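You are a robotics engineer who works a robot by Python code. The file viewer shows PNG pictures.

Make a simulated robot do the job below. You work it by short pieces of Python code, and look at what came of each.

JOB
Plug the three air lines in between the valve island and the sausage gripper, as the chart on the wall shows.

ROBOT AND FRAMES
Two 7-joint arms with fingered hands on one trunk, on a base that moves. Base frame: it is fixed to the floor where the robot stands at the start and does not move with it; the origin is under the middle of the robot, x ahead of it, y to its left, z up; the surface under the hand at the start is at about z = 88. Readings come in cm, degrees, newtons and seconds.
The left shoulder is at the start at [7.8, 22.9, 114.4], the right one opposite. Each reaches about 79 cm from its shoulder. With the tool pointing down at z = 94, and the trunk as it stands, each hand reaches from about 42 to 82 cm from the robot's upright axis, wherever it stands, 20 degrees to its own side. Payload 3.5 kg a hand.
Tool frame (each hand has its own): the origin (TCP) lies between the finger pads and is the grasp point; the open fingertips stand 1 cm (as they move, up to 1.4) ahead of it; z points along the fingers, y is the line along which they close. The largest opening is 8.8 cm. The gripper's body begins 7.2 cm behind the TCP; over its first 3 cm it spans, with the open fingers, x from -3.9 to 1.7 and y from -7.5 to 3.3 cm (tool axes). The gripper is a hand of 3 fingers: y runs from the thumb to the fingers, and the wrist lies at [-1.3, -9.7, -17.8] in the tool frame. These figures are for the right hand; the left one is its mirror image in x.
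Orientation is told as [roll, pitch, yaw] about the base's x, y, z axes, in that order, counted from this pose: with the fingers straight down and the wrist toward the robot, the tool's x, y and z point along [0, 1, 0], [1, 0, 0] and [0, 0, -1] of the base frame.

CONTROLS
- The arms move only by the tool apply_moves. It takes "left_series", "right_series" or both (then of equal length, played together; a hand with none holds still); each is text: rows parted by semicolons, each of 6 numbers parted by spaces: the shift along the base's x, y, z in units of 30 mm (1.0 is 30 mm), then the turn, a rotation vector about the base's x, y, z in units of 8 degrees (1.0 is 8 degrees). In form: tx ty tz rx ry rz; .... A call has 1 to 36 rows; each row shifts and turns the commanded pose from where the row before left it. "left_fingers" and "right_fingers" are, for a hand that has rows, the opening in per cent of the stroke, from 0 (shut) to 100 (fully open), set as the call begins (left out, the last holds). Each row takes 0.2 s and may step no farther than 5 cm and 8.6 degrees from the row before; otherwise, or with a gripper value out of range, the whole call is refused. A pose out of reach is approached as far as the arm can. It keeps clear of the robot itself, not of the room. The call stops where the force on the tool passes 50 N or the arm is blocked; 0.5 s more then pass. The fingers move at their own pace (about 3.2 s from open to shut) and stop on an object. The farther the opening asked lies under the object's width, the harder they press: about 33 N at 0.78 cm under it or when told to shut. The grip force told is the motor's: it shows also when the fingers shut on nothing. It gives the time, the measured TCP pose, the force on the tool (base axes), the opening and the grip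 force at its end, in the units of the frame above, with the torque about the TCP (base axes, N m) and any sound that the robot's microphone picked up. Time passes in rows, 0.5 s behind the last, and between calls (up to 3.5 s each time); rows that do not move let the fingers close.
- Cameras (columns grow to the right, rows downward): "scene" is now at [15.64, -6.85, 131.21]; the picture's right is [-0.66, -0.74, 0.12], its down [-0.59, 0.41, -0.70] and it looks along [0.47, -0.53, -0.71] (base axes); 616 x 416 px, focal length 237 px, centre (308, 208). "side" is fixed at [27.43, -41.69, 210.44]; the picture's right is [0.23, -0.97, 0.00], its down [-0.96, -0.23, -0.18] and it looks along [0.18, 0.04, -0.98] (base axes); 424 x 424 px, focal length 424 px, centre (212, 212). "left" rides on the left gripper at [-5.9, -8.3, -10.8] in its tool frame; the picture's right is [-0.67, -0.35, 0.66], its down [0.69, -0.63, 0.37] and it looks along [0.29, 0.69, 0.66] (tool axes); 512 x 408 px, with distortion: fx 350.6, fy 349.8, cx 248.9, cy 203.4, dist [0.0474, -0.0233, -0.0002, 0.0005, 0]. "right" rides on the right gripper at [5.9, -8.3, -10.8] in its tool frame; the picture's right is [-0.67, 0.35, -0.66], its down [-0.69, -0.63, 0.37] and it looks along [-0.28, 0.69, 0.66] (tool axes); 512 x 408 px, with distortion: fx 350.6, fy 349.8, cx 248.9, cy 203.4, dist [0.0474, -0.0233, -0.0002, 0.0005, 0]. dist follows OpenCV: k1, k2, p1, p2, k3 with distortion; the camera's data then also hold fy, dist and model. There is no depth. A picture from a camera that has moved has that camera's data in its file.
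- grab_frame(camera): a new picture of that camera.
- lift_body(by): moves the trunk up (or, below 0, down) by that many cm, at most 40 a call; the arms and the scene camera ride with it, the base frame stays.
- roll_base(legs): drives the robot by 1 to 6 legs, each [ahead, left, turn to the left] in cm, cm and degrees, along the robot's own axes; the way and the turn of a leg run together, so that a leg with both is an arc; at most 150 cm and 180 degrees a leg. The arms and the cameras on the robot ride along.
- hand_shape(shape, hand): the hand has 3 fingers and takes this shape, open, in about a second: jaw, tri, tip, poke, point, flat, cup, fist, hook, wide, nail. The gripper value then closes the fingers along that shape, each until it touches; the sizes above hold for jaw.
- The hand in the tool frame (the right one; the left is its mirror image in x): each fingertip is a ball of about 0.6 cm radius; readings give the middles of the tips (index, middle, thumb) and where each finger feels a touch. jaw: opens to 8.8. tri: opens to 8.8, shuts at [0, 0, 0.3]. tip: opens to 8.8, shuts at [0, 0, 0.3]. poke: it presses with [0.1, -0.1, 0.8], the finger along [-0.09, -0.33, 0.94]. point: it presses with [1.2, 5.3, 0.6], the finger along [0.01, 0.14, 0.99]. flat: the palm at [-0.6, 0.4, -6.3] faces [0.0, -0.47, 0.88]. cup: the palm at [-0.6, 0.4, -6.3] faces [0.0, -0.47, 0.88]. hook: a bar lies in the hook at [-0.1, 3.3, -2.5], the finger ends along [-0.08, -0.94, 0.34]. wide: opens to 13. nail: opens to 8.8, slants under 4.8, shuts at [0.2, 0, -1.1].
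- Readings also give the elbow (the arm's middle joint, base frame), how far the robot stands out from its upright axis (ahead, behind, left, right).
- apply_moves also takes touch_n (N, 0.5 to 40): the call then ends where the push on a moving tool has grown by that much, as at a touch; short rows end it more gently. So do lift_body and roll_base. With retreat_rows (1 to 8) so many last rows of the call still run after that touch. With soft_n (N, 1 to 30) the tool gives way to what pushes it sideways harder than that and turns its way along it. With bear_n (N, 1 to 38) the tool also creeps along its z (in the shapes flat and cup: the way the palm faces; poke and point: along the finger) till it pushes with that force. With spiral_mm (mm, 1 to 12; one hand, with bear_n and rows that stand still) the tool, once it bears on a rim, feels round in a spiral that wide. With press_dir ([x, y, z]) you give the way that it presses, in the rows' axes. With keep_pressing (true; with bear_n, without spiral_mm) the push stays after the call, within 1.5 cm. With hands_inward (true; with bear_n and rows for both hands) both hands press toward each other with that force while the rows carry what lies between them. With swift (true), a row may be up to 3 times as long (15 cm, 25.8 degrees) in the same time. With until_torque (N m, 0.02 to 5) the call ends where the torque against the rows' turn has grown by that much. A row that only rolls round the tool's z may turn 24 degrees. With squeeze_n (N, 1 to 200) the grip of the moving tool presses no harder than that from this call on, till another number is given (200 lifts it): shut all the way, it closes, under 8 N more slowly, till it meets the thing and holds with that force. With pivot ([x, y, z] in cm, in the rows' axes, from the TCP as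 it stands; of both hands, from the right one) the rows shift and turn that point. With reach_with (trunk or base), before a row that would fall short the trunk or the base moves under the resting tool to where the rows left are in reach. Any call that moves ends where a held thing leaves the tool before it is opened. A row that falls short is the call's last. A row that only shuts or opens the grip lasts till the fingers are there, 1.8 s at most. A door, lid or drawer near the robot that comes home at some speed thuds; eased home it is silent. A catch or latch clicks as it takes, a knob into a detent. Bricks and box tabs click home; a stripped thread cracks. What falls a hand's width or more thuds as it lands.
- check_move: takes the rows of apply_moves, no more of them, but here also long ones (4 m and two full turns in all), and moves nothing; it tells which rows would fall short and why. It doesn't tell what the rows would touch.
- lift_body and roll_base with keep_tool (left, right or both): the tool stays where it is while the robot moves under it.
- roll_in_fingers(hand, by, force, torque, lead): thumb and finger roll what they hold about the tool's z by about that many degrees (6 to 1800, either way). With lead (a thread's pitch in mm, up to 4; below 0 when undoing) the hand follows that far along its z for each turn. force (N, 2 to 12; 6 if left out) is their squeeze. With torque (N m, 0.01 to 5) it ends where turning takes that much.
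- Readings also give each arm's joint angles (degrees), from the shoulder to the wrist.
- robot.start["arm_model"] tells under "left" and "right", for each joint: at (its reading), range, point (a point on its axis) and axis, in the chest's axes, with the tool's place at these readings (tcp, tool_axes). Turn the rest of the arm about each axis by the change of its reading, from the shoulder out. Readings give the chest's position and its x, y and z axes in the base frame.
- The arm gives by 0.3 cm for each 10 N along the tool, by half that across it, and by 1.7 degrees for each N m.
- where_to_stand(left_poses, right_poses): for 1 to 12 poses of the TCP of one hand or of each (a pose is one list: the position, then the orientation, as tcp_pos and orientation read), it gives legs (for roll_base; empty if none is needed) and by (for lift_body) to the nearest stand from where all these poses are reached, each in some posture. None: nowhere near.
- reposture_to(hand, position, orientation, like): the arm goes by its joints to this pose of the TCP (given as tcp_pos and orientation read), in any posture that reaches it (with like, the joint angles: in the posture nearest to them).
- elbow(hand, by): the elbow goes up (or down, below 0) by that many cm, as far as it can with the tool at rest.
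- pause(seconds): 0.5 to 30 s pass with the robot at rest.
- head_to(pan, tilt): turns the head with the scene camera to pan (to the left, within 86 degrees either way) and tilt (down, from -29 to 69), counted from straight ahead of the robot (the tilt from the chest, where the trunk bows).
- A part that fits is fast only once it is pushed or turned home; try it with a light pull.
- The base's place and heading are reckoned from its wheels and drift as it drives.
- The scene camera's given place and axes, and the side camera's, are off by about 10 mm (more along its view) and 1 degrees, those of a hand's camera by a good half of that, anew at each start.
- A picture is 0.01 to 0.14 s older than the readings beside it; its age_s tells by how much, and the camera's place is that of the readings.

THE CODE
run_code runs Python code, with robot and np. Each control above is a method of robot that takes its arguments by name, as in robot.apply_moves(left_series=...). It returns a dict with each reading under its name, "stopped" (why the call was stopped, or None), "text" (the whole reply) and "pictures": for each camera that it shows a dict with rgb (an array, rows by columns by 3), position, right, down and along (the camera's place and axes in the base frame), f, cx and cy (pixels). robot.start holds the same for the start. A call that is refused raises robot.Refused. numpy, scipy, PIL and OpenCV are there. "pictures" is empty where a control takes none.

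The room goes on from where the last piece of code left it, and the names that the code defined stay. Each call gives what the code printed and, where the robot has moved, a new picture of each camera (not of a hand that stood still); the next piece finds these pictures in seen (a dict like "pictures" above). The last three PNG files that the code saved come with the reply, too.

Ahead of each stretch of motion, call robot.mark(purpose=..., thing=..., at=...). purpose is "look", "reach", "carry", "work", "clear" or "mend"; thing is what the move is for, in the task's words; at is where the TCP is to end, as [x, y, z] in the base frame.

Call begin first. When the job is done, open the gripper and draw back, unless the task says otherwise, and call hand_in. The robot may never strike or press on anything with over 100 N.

Request:
begin()

```text
The code runs in /workdir/runs/start0.
time_s: 0.0
left_tcp_pos: [40.47, -3.03, 126.4]
left_orientation: [0.0, 0.0, 0.0]
left_wrist_force: [0.2, -0.3, -0.4]
left_ft_torque: [-0.03, -0.02, -0.01]
left_width: 8.75
left_gripper_force: 0.1
left_shape: jaw
left_fingertips: [[-0.56, 4.82, 0.22], [0.88, 4.91, 0.32], [0.07, -5.02, 0.1]]
left_joint angles: [152.7, 44.4, -84.6, 92.3, 143.3, -110.0, 115.9]
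left_elbow: [25.28, 26.08, 138.7]
right_tcp_pos: [31.13, -46.78, 127.84]
right_orientation: [-0.2, -0.1, 0.0]
right_wrist_force: [-0.1, -0.3, -0.6]
right_ft_torque: [0.02, 0.0, -0.02]
right_width: 8.75
right_gripper_force: 0.0
right_shape: jaw
right_fingertips: [[0.59, 4.89, 0.19], [-0.91, 4.94, 0.32], [-0.01, -4.91, 0.15]]
right_joint angles: [-22.3, 103.7, 94.0, 92.5, 162.6, -148.2, 76.8]
right_elbow: [7.51, -52.78, 120.98]
trunk travel left (down, up): [-19.5, 26.0]
robot x, y, heading: [0.03, -0.03, 0.0]
stands out: [46.9, 23.0, 31.5, 58.8]
chest position: [2.6, -0.23, 111.53]
chest axes: [[0.9837, 0.0003, -0.1797], [0.0, 1.0, 0.0017], [0.1797, -0.0017, 0.9837]]
head pan, tilt: [-42.2, 37.5]
at 0 s; pictures: scene, right, left, side
```

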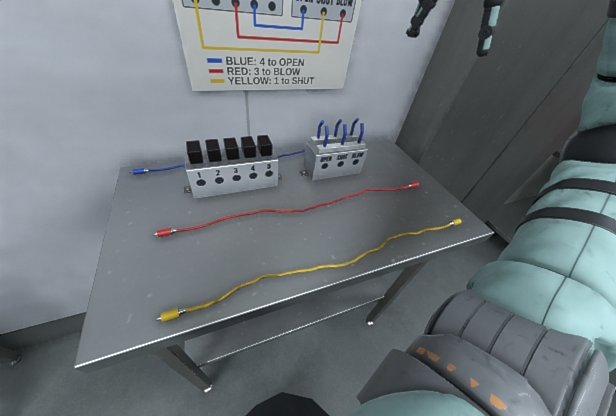

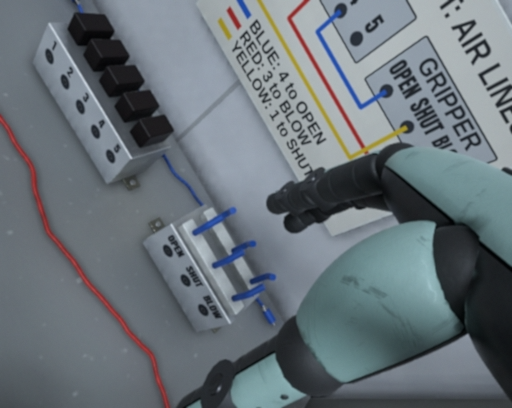

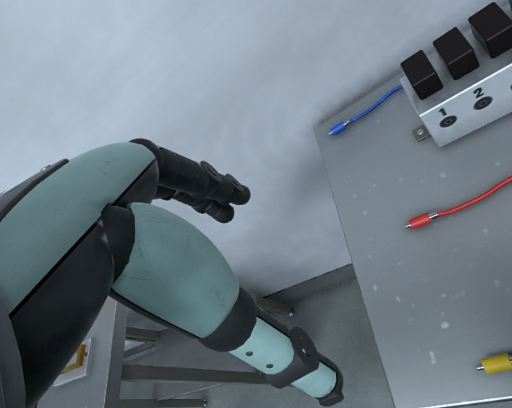

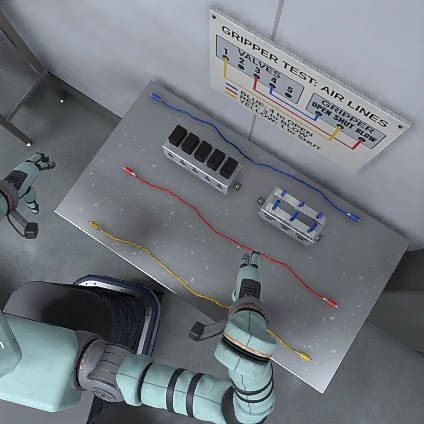

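```python
import numpy as np, cv2, json
from PIL import Image
S=robot.start
print(S.keys())
for k,v in S['pictures'].items():
    print(k,{a:(b if a!='rgb' else b.shape) for a,b in v.items()})
print(S['arm_model'])
def up(img,name,s=3,box=None):
    a=img['rgb'] if isinstance(img,dict) else img
    if box: a=a[box[1]:box[3],box[0]:box[2]]
    Image.fromarray(cv2.resize(a,None,fx=s,fy=s,interpolation=cv2.INTER_CUBIC)).save(name)
up(S['pictures']['scene'],'a.png',3,(60,0,520,400))
up(S['pictures']['side'],'b.png',3)
up(S['pictures']['right'],'c.png',3)
```

```text
dict_keys(['stopped', 'text', 'time_s', 'left_tcp_pos', 'left_orientation', 'left_wrist_force', 'left_ft_torque', 'left_width', 'left_gripper_force', 'left_shape', 'left_fingertips', 'left_joint angles', 'left_elbow', 'right_tcp_pos', 'right_orientation', 'right_wrist_force', 'right_ft_torque', 'right_width', 'right_gripper_force', 'right_shape', 'right_fingertips', 'right_joint angles', 'right_elbow', 'trunk travel left (down, up)', 'robot x, y, heading', 'stands out', 'chest position', 'chest axes', 'head pan, tilt', 'pictures', 'arm_model'])
scene {'position': array([ 15.64,  -6.85, 131.21]), 'right': array([-0.661 , -0.7408,  0.1195]), 'down': array([-0.5859,  0.4101, -0.699 ]), 'along': array([ 0.4688, -0.532 , -0.7051]), 'f': 236.8, 'cx': 308.0, 'cy': 208.0, 'age_s': 0.037, 'rgb': (416, 616, 3)}
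right {'position': array([ 22.72, -40.99, 138.62]), 'right': array([ 0.3474, -0.6684,  0.6576]), 'down': array([-0.6284, -0.6865, -0.3658]), 'along': array([ 0.6961, -0.286 , -0.6585]), 'f': 350.6, 'cx': 248.9, 'cy': 203.4, 'fy': 349.8, 'dist': array([ 0.0474, -0.0233, -0.0002,  0.0005,  0.    ]), 'model': 'radial', 'age_s': 0.052, 'rgb': (408, 512, 3)}
left {'position': array([ 32.19,  -8.84, 137.28]), 'right': array([-0.3472, -0.6705, -0.6556]), 'down': array([-0.6292,  0.685 , -0.3674]), 'along': array([ 0.6954,  0.2849, -0.6597]), 'f': 350.6, 'cx': 248.9, 'cy': 203.4, 'fy': 349.8, 'dist': array([ 0.0474, -0.0233, -0.0002,  0.0005,  0.    ]), 'model': 'radial', 'age_s': 0.038, 'rgb': (408, 512, 3)}
side {'position': array([ 27.43, -41.69, 210.44]), 'right': array([ 0.2324, -0.9726,  0.    ]), 'down': array([-0.9559, -0.2284, -0.1848]), 'along': array([ 0.1798,  0.043 , -0.9828]), 'f': 423.9, 'cx': 212.0, 'cy': 212.0, 'age_s': 0.085, 'rgb': (424, 424, 3)}
{'left': {'at': [152.71, 44.36, -84.65, 92.33, 143.29, -110.03, 115.93], 'range': [[-66.0, 170.0], [-23.0, 147.0], [-147.0, 147.0], [2.0, 144.0], [-164.0, 164.0], [-164.0, 164.0], [-172.0, 172.0]], 'point': [[3.74, 17.49, 0.06], [4.65, 23.13, 3.64], [8.32, 24.97, 11.69], [17.24, 26.45, 30.95], [19.41, 17.9, 34.74], [21.52, -1.25, 37.28], [25.57, -1.26, 33.56]], 'axis': [[0.0004, -0.9558, -0.2939], [-0.8897, -0.1345, 0.4363], [-0.406, -0.2041, -0.8908], [0.9053, 0.0435, -0.4226], [-0.1083, 0.9855, -0.1307], [-0.8952, 0.3778, -0.2364], [-0.7365, 0.002, 0.6765]], 'slides': [False, False, False, False, False, False, False], 'tcp': [34.27, -2.57, 21.55], 'tool_axes': [[-0.0002, 1.0, -0.0032], [0.9835, 0.0007, 0.181], [0.181, -0.0031, -0.9835]]}, 'right': {'at': [-22.27, 103.68, 94.05, 92.52, 162.58, -148.23, 76.82], 'range':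 [[-66.0, 170.0], [-23.0, 147.0], [-147.0, 147.0], [2.0, 144.0], [-164.0, 164.0], [-164.0, 164.0], [-172.0, 172.0]], 'point': [[3.73, -17.11, 0.12], [2.97, -23.8, 0.27], [2.76, -32.57, 2.46], [3.15, -52.37, 10.24], [5.96, -52.7, 19.4], [12.0, -47.54, 37.14], [16.06, -47.56, 33.43]], 'axis': [[-0.0009, -0.9548, 0.2971], [-0.9262, 0.1129, 0.3598], [-0.024, -0.9699, 0.2424], [-0.9504, 0.0974, 0.2953], [0.3108, 0.2658, 0.9126], [0.938, -0.1961, 0.2857], [0.738, -0.0035, -0.6748]], 'slides': [False, False, False, False, False, False, False], 'tcp': [24.79, -46.35, 21.43], 'tool_axes': [[0.0001, 1.0, -0.0051], [0.9831, 0.0008, 0.1833], [0.1833, -0.0051, -0.983]]}}
at 0 s; pictures: a.png, b.png, c.png
```

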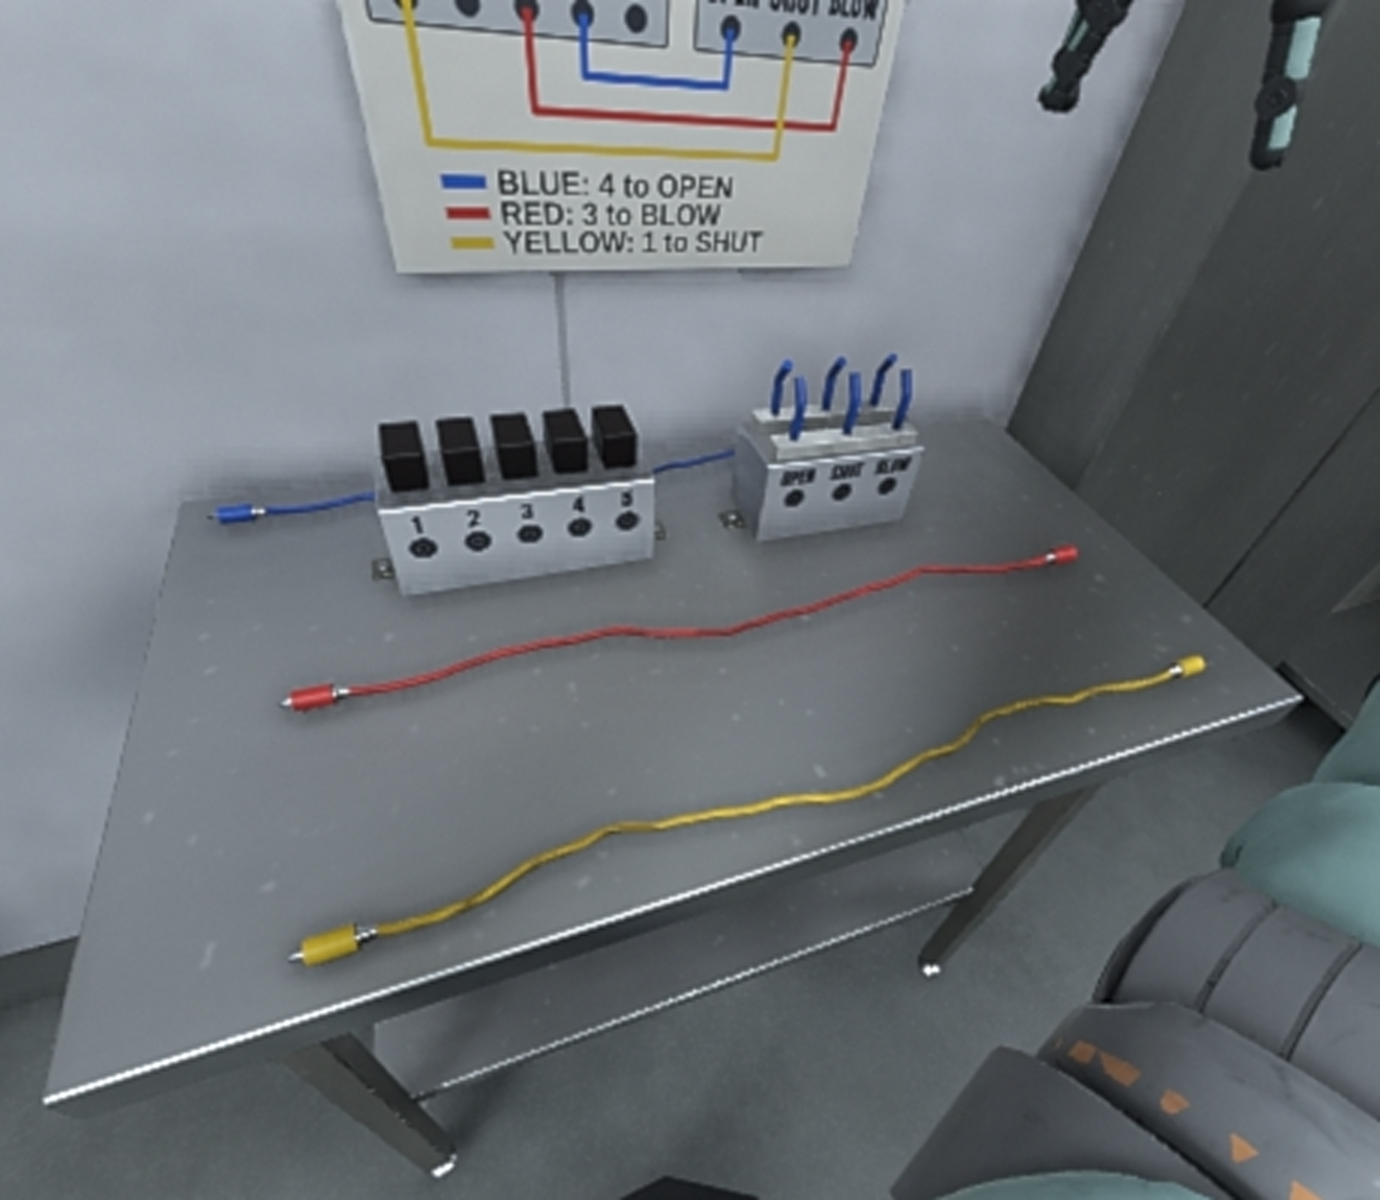

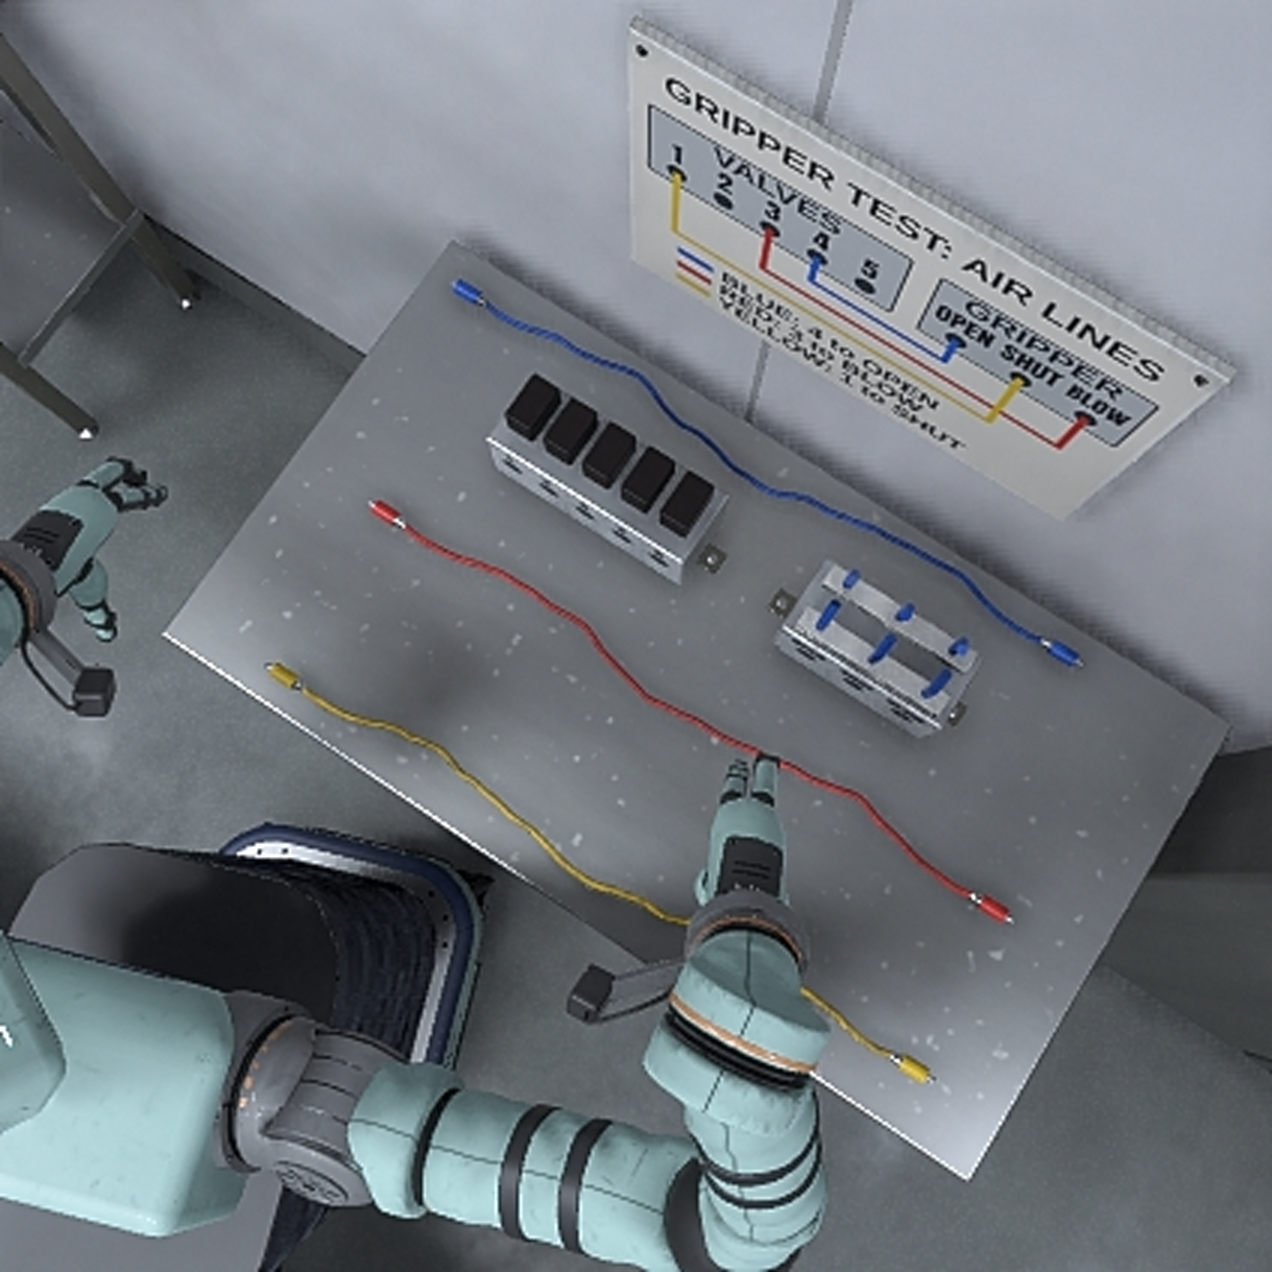

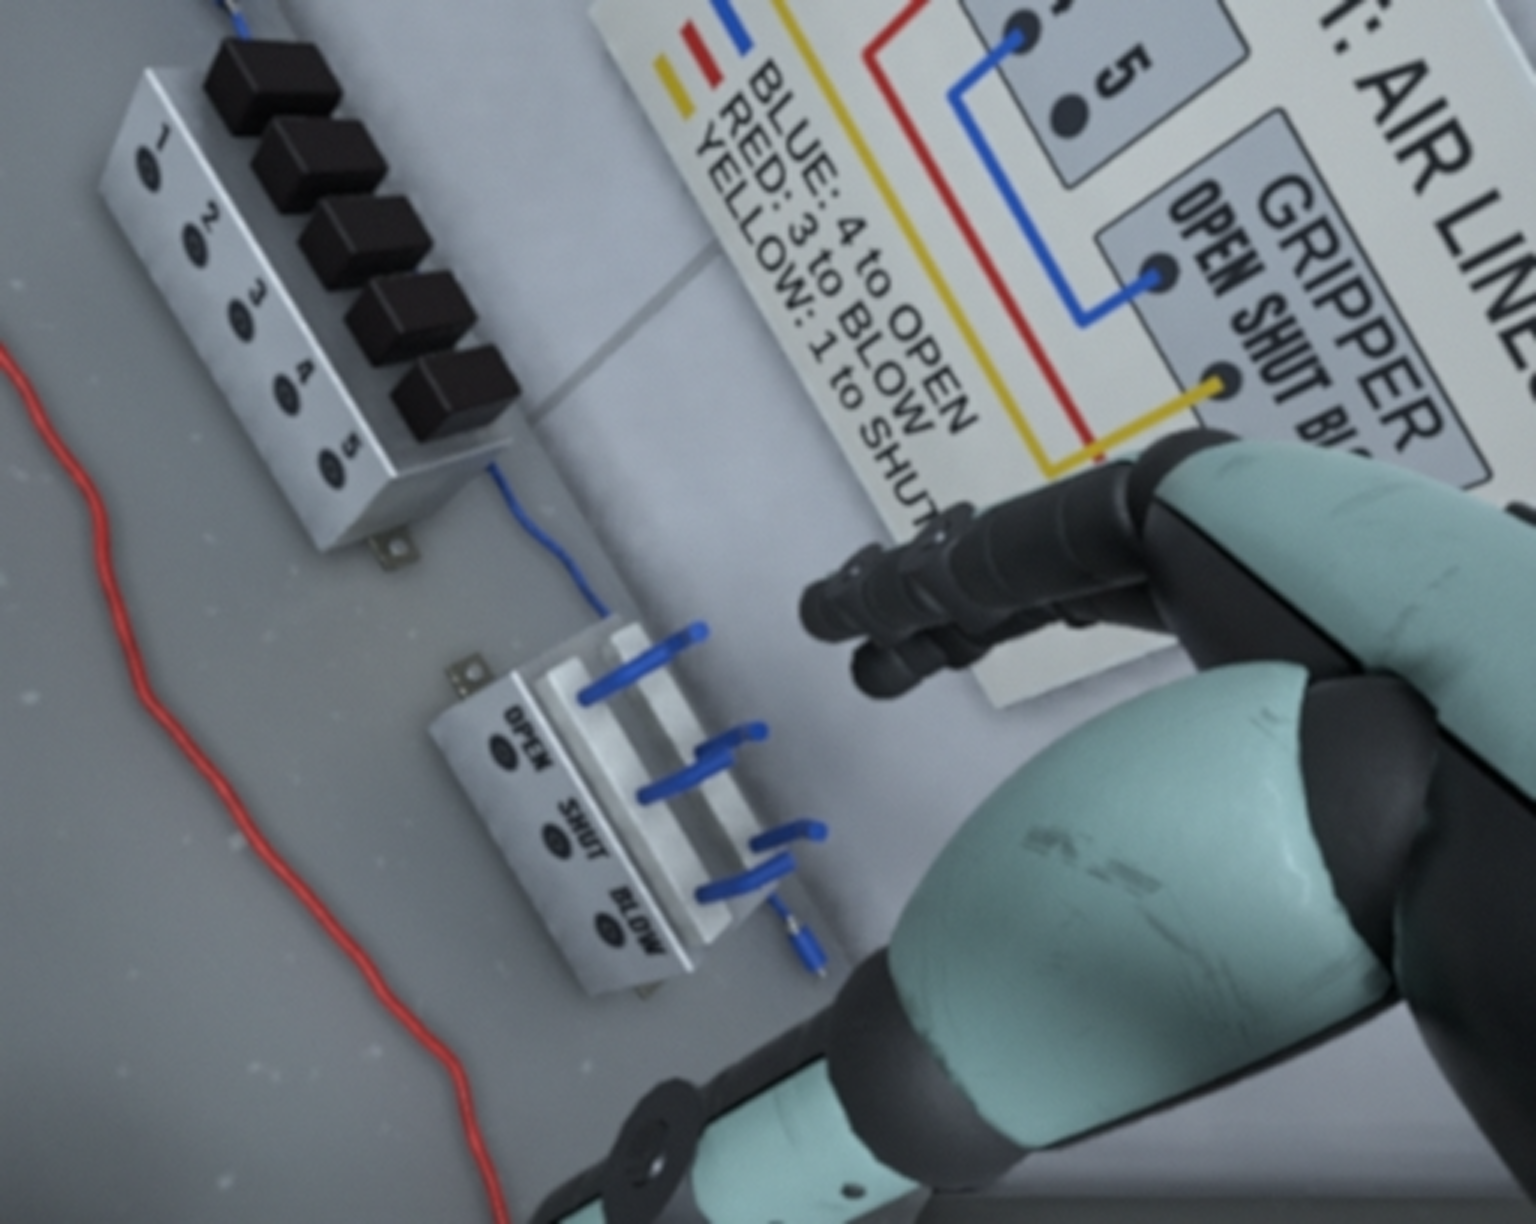

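```python
import time
def grab(cam,n=6):
    ims=[];p=None
    for i in range(n):
        r=robot.grab_frame(camera=cam)
        p=r['pictures'][cam]; ims.append(p['rgb'].astype(np.float32))
    q=dict(p); q['rgb']=np.clip(np.mean(ims,0)+.5,0,255).astype(np.uint8); q['r']={k:v for k,v in r.items() if k!='pictures'}
    return q
t=time.time()
P0={c:grab(c) for c in ['scene','side','left','right']}
print(time.time()-t, P0['scene']['r'])
def zoom(img,name,box,s=8,pts=None,step=10):
    a=img['rgb'] if isinstance(img,dict) else img
    x0,y0,x1,y1=box
    x0=max(0,x0);y0=max(0,y0)
    b=cv2.resize(a[y0:y1,x0:x1],None,fx=s,fy=s,interpolation=cv2.INTER_CUBIC).copy()
    # pixel-centre coordinates: pixel i centre = i
    for x in range((x0//step+1)*step,x1,step):
        X=int((x-x0+.5)*s); cv2.line(b,(X,0),(X,8),(255,255,0),1); cv2.putText(b,str(x),(X-12,20),0,0.38,(255,255,0),1)
    for y in range((y0//step+1)*step,y1,step):
        Y=int((y-y0+.5)*s); cv2.line(b,(0,Y),(8,Y),(255,255,0),1); cv2.putText(b,str(y),(10,Y+4),0,0.38,(255,255,0),1)
    if pts is not None:
        for p in pts:
            cv2.drawMarker(b,(int(round((p[0]-x0+.5)*s)),int(round((p[1]-y0+.5)*s))),(0,255,0),cv2.MARKER_CROSS,9,1)
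    if name: Image.fromarray(b).save(name)
    return b
zoom(P0['scene'],'a.png',(175,110,385,210),7)
zoom(P0['left'],'b.png',(310,0,512,250),6)
zoom(P0['side'],'c.png',(140,80,370,260),6)
```

```text
6.466185808181763 {'stopped': None, 'text': 'taken', 'taken': ''}
at 0 s; pictures: a.png, b.png, c.png
```

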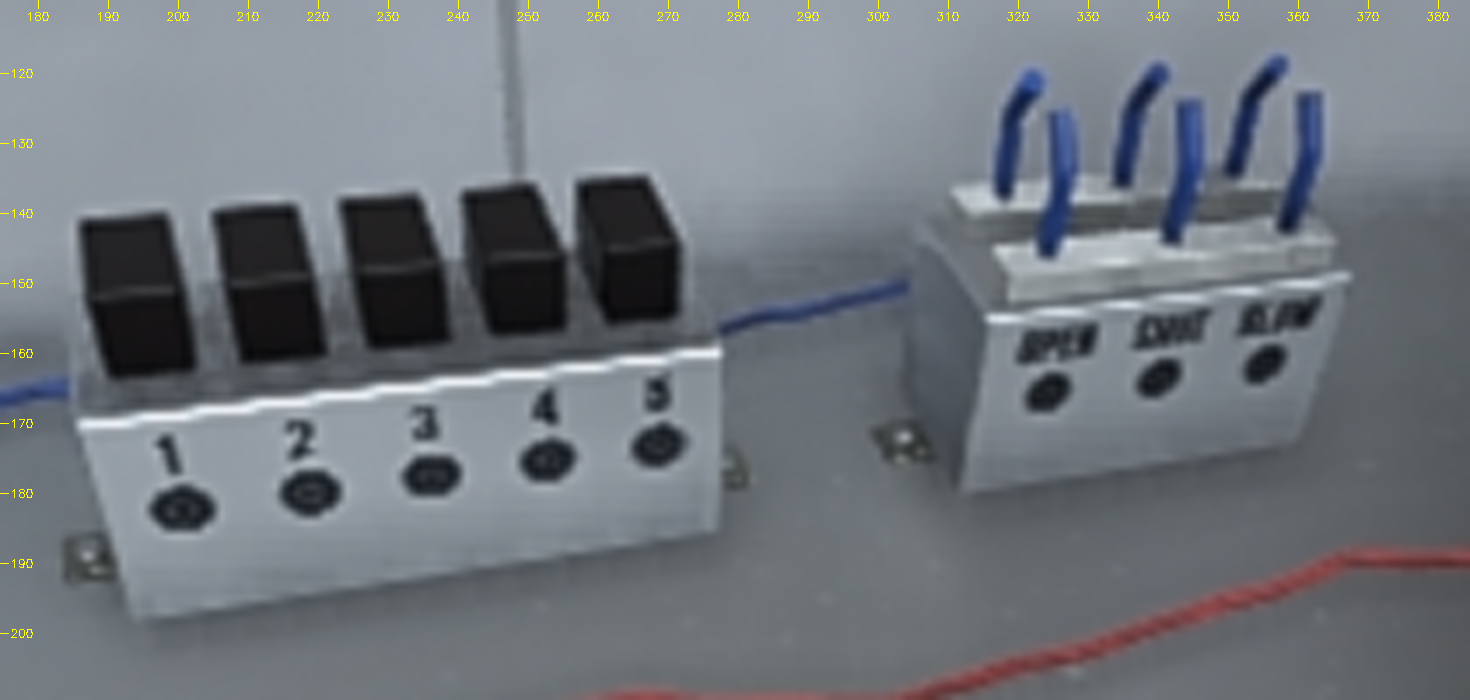

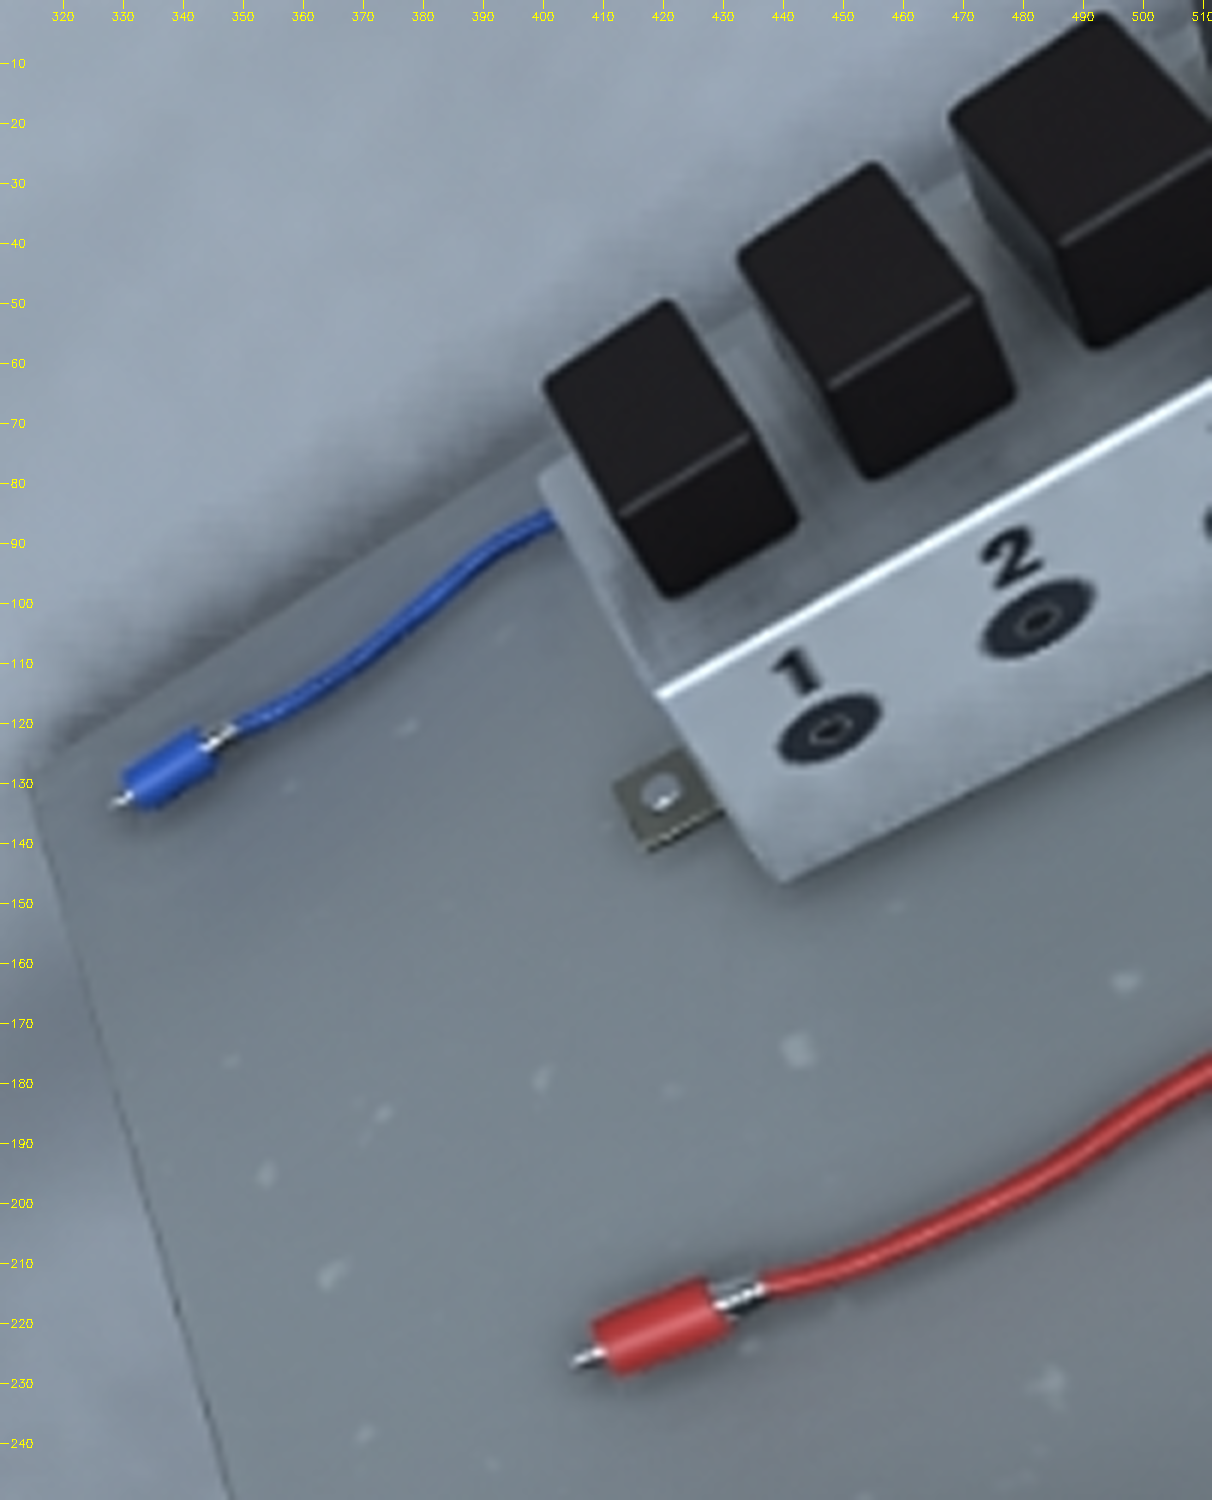

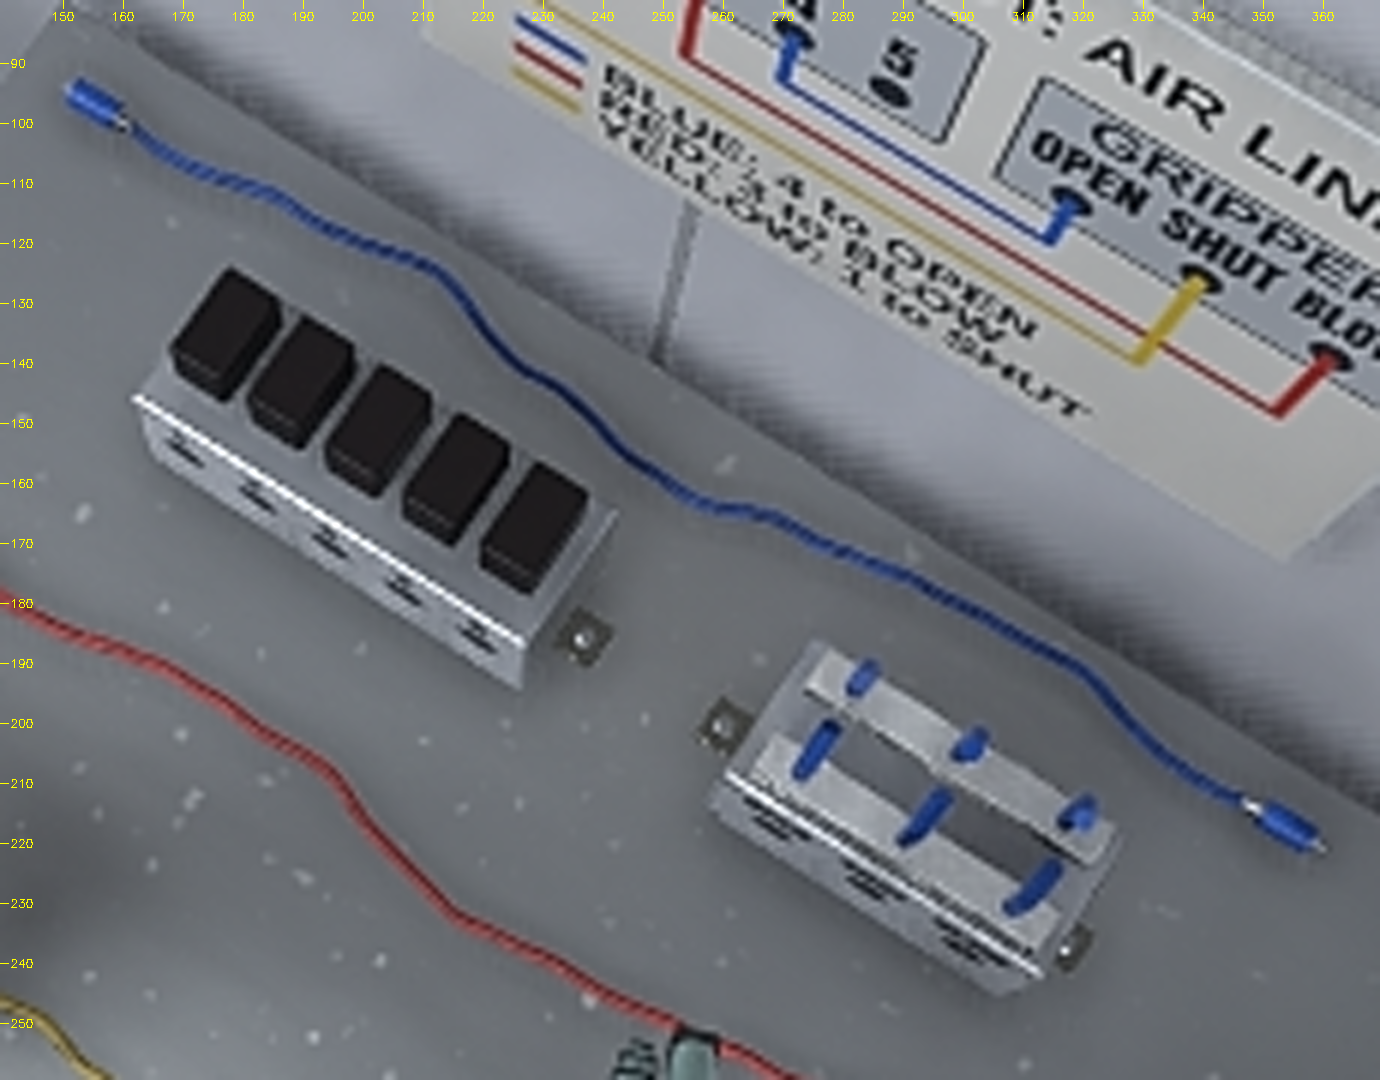

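```python
zoom(P0['right'],'a.png',(20,0,200,200),7)
zoom(P0['right'],'b.png',(130,190,290,345),8)
zoom(P0['left'],'c.png',(380,280,512,408),8)
```

```text
at 0 s; pictures: a.png, b.png, c.png
```

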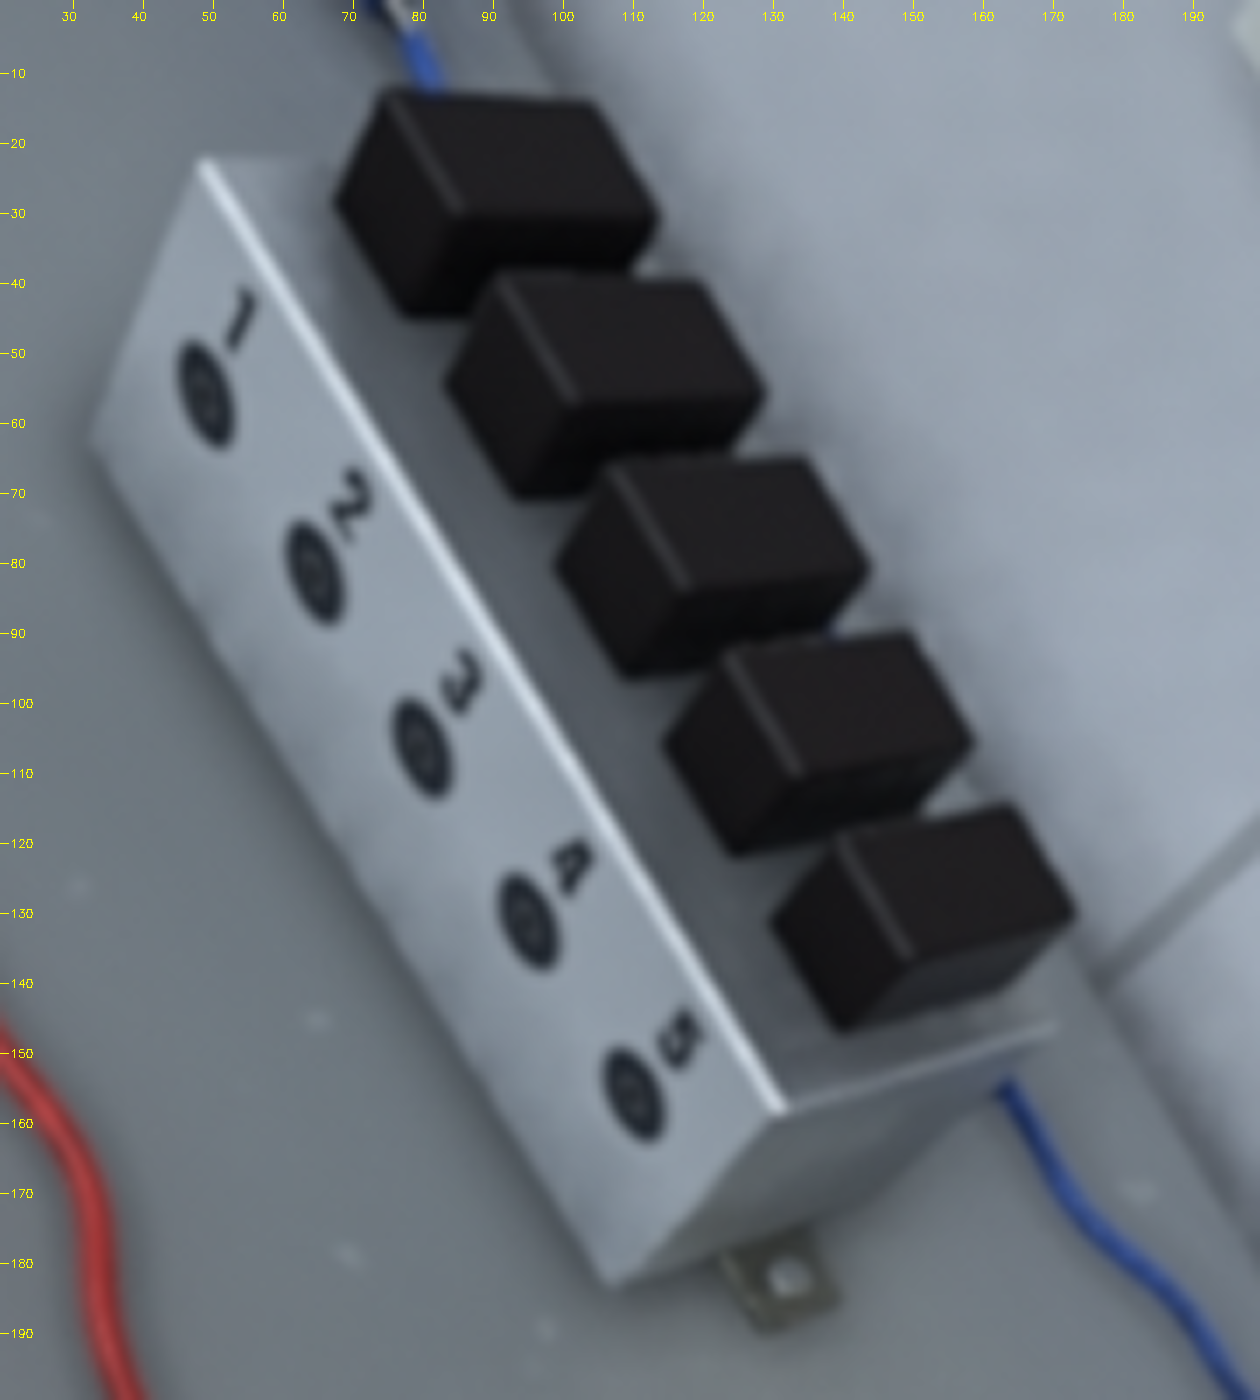

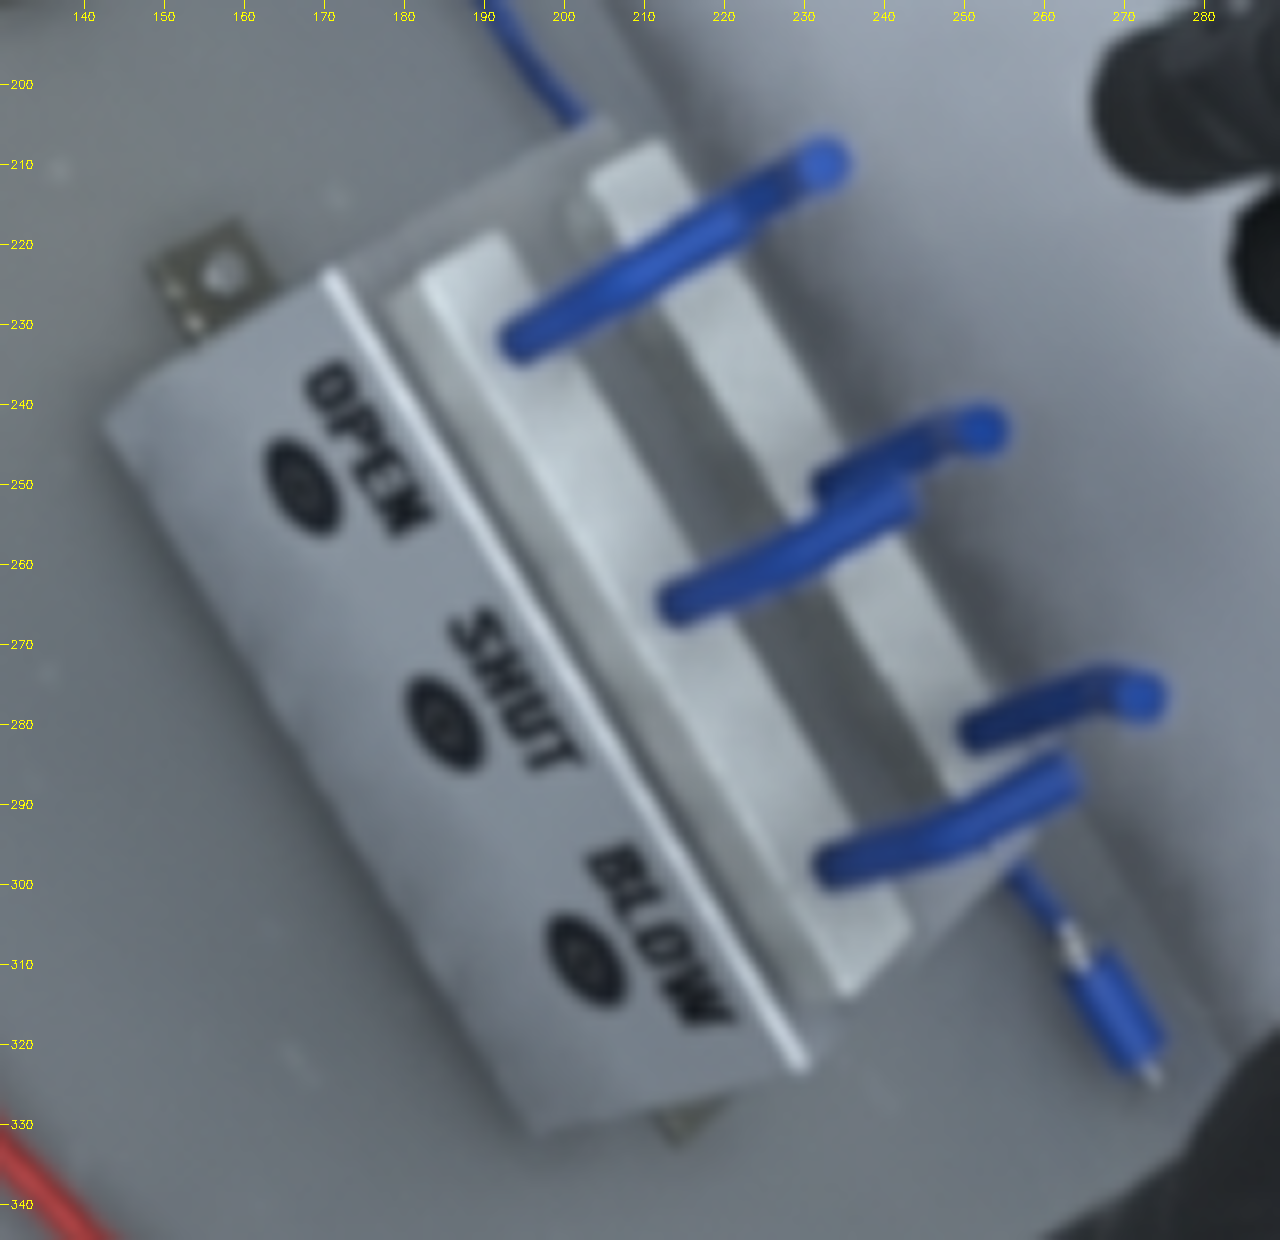

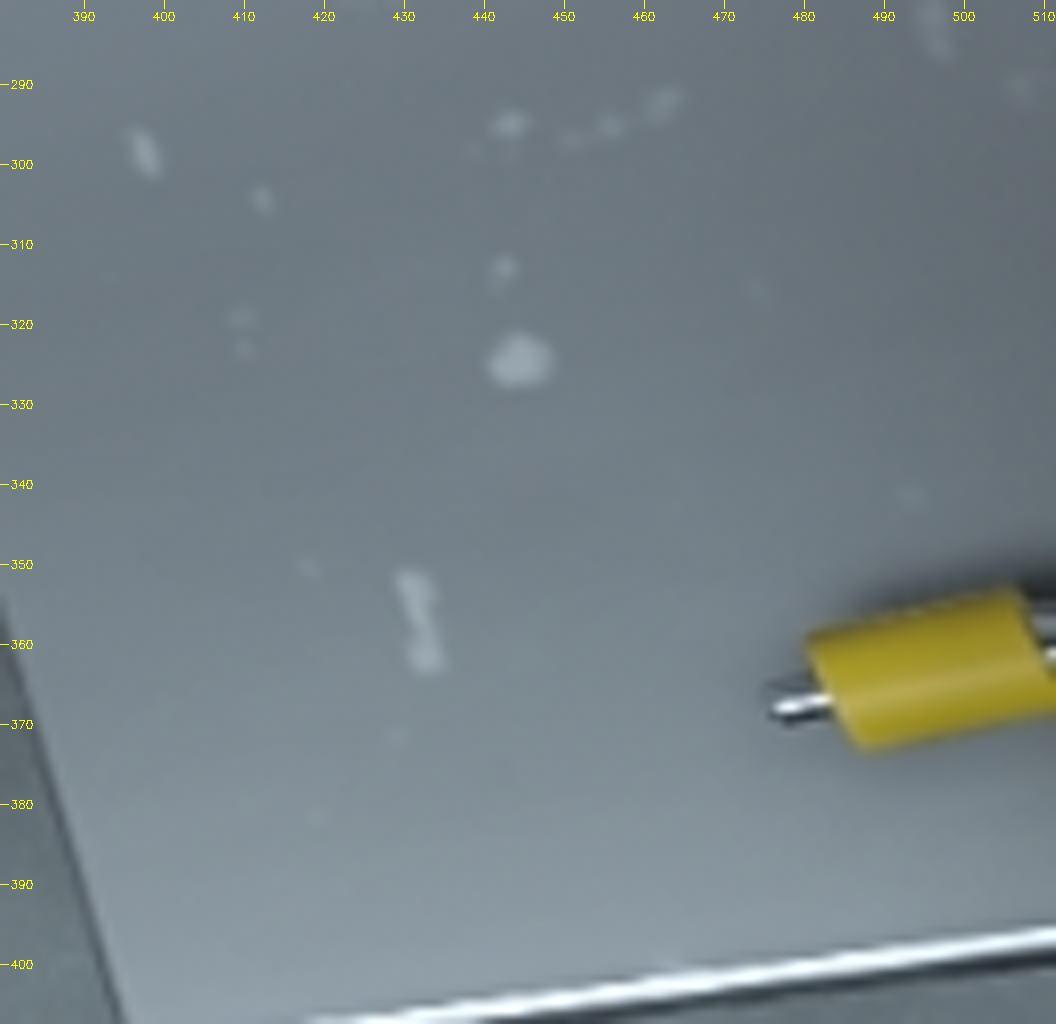

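```python
zoom(P0['side'],'a.png',(45,150,235,310),7)
zoom(P0['side'],'b.png',(260,200,424,400),7)
zoom(P0['scene'],'c.png',(65,150,265,380),6)
```

```text
at 0 s; pictures: a.png, b.png, c.png
```

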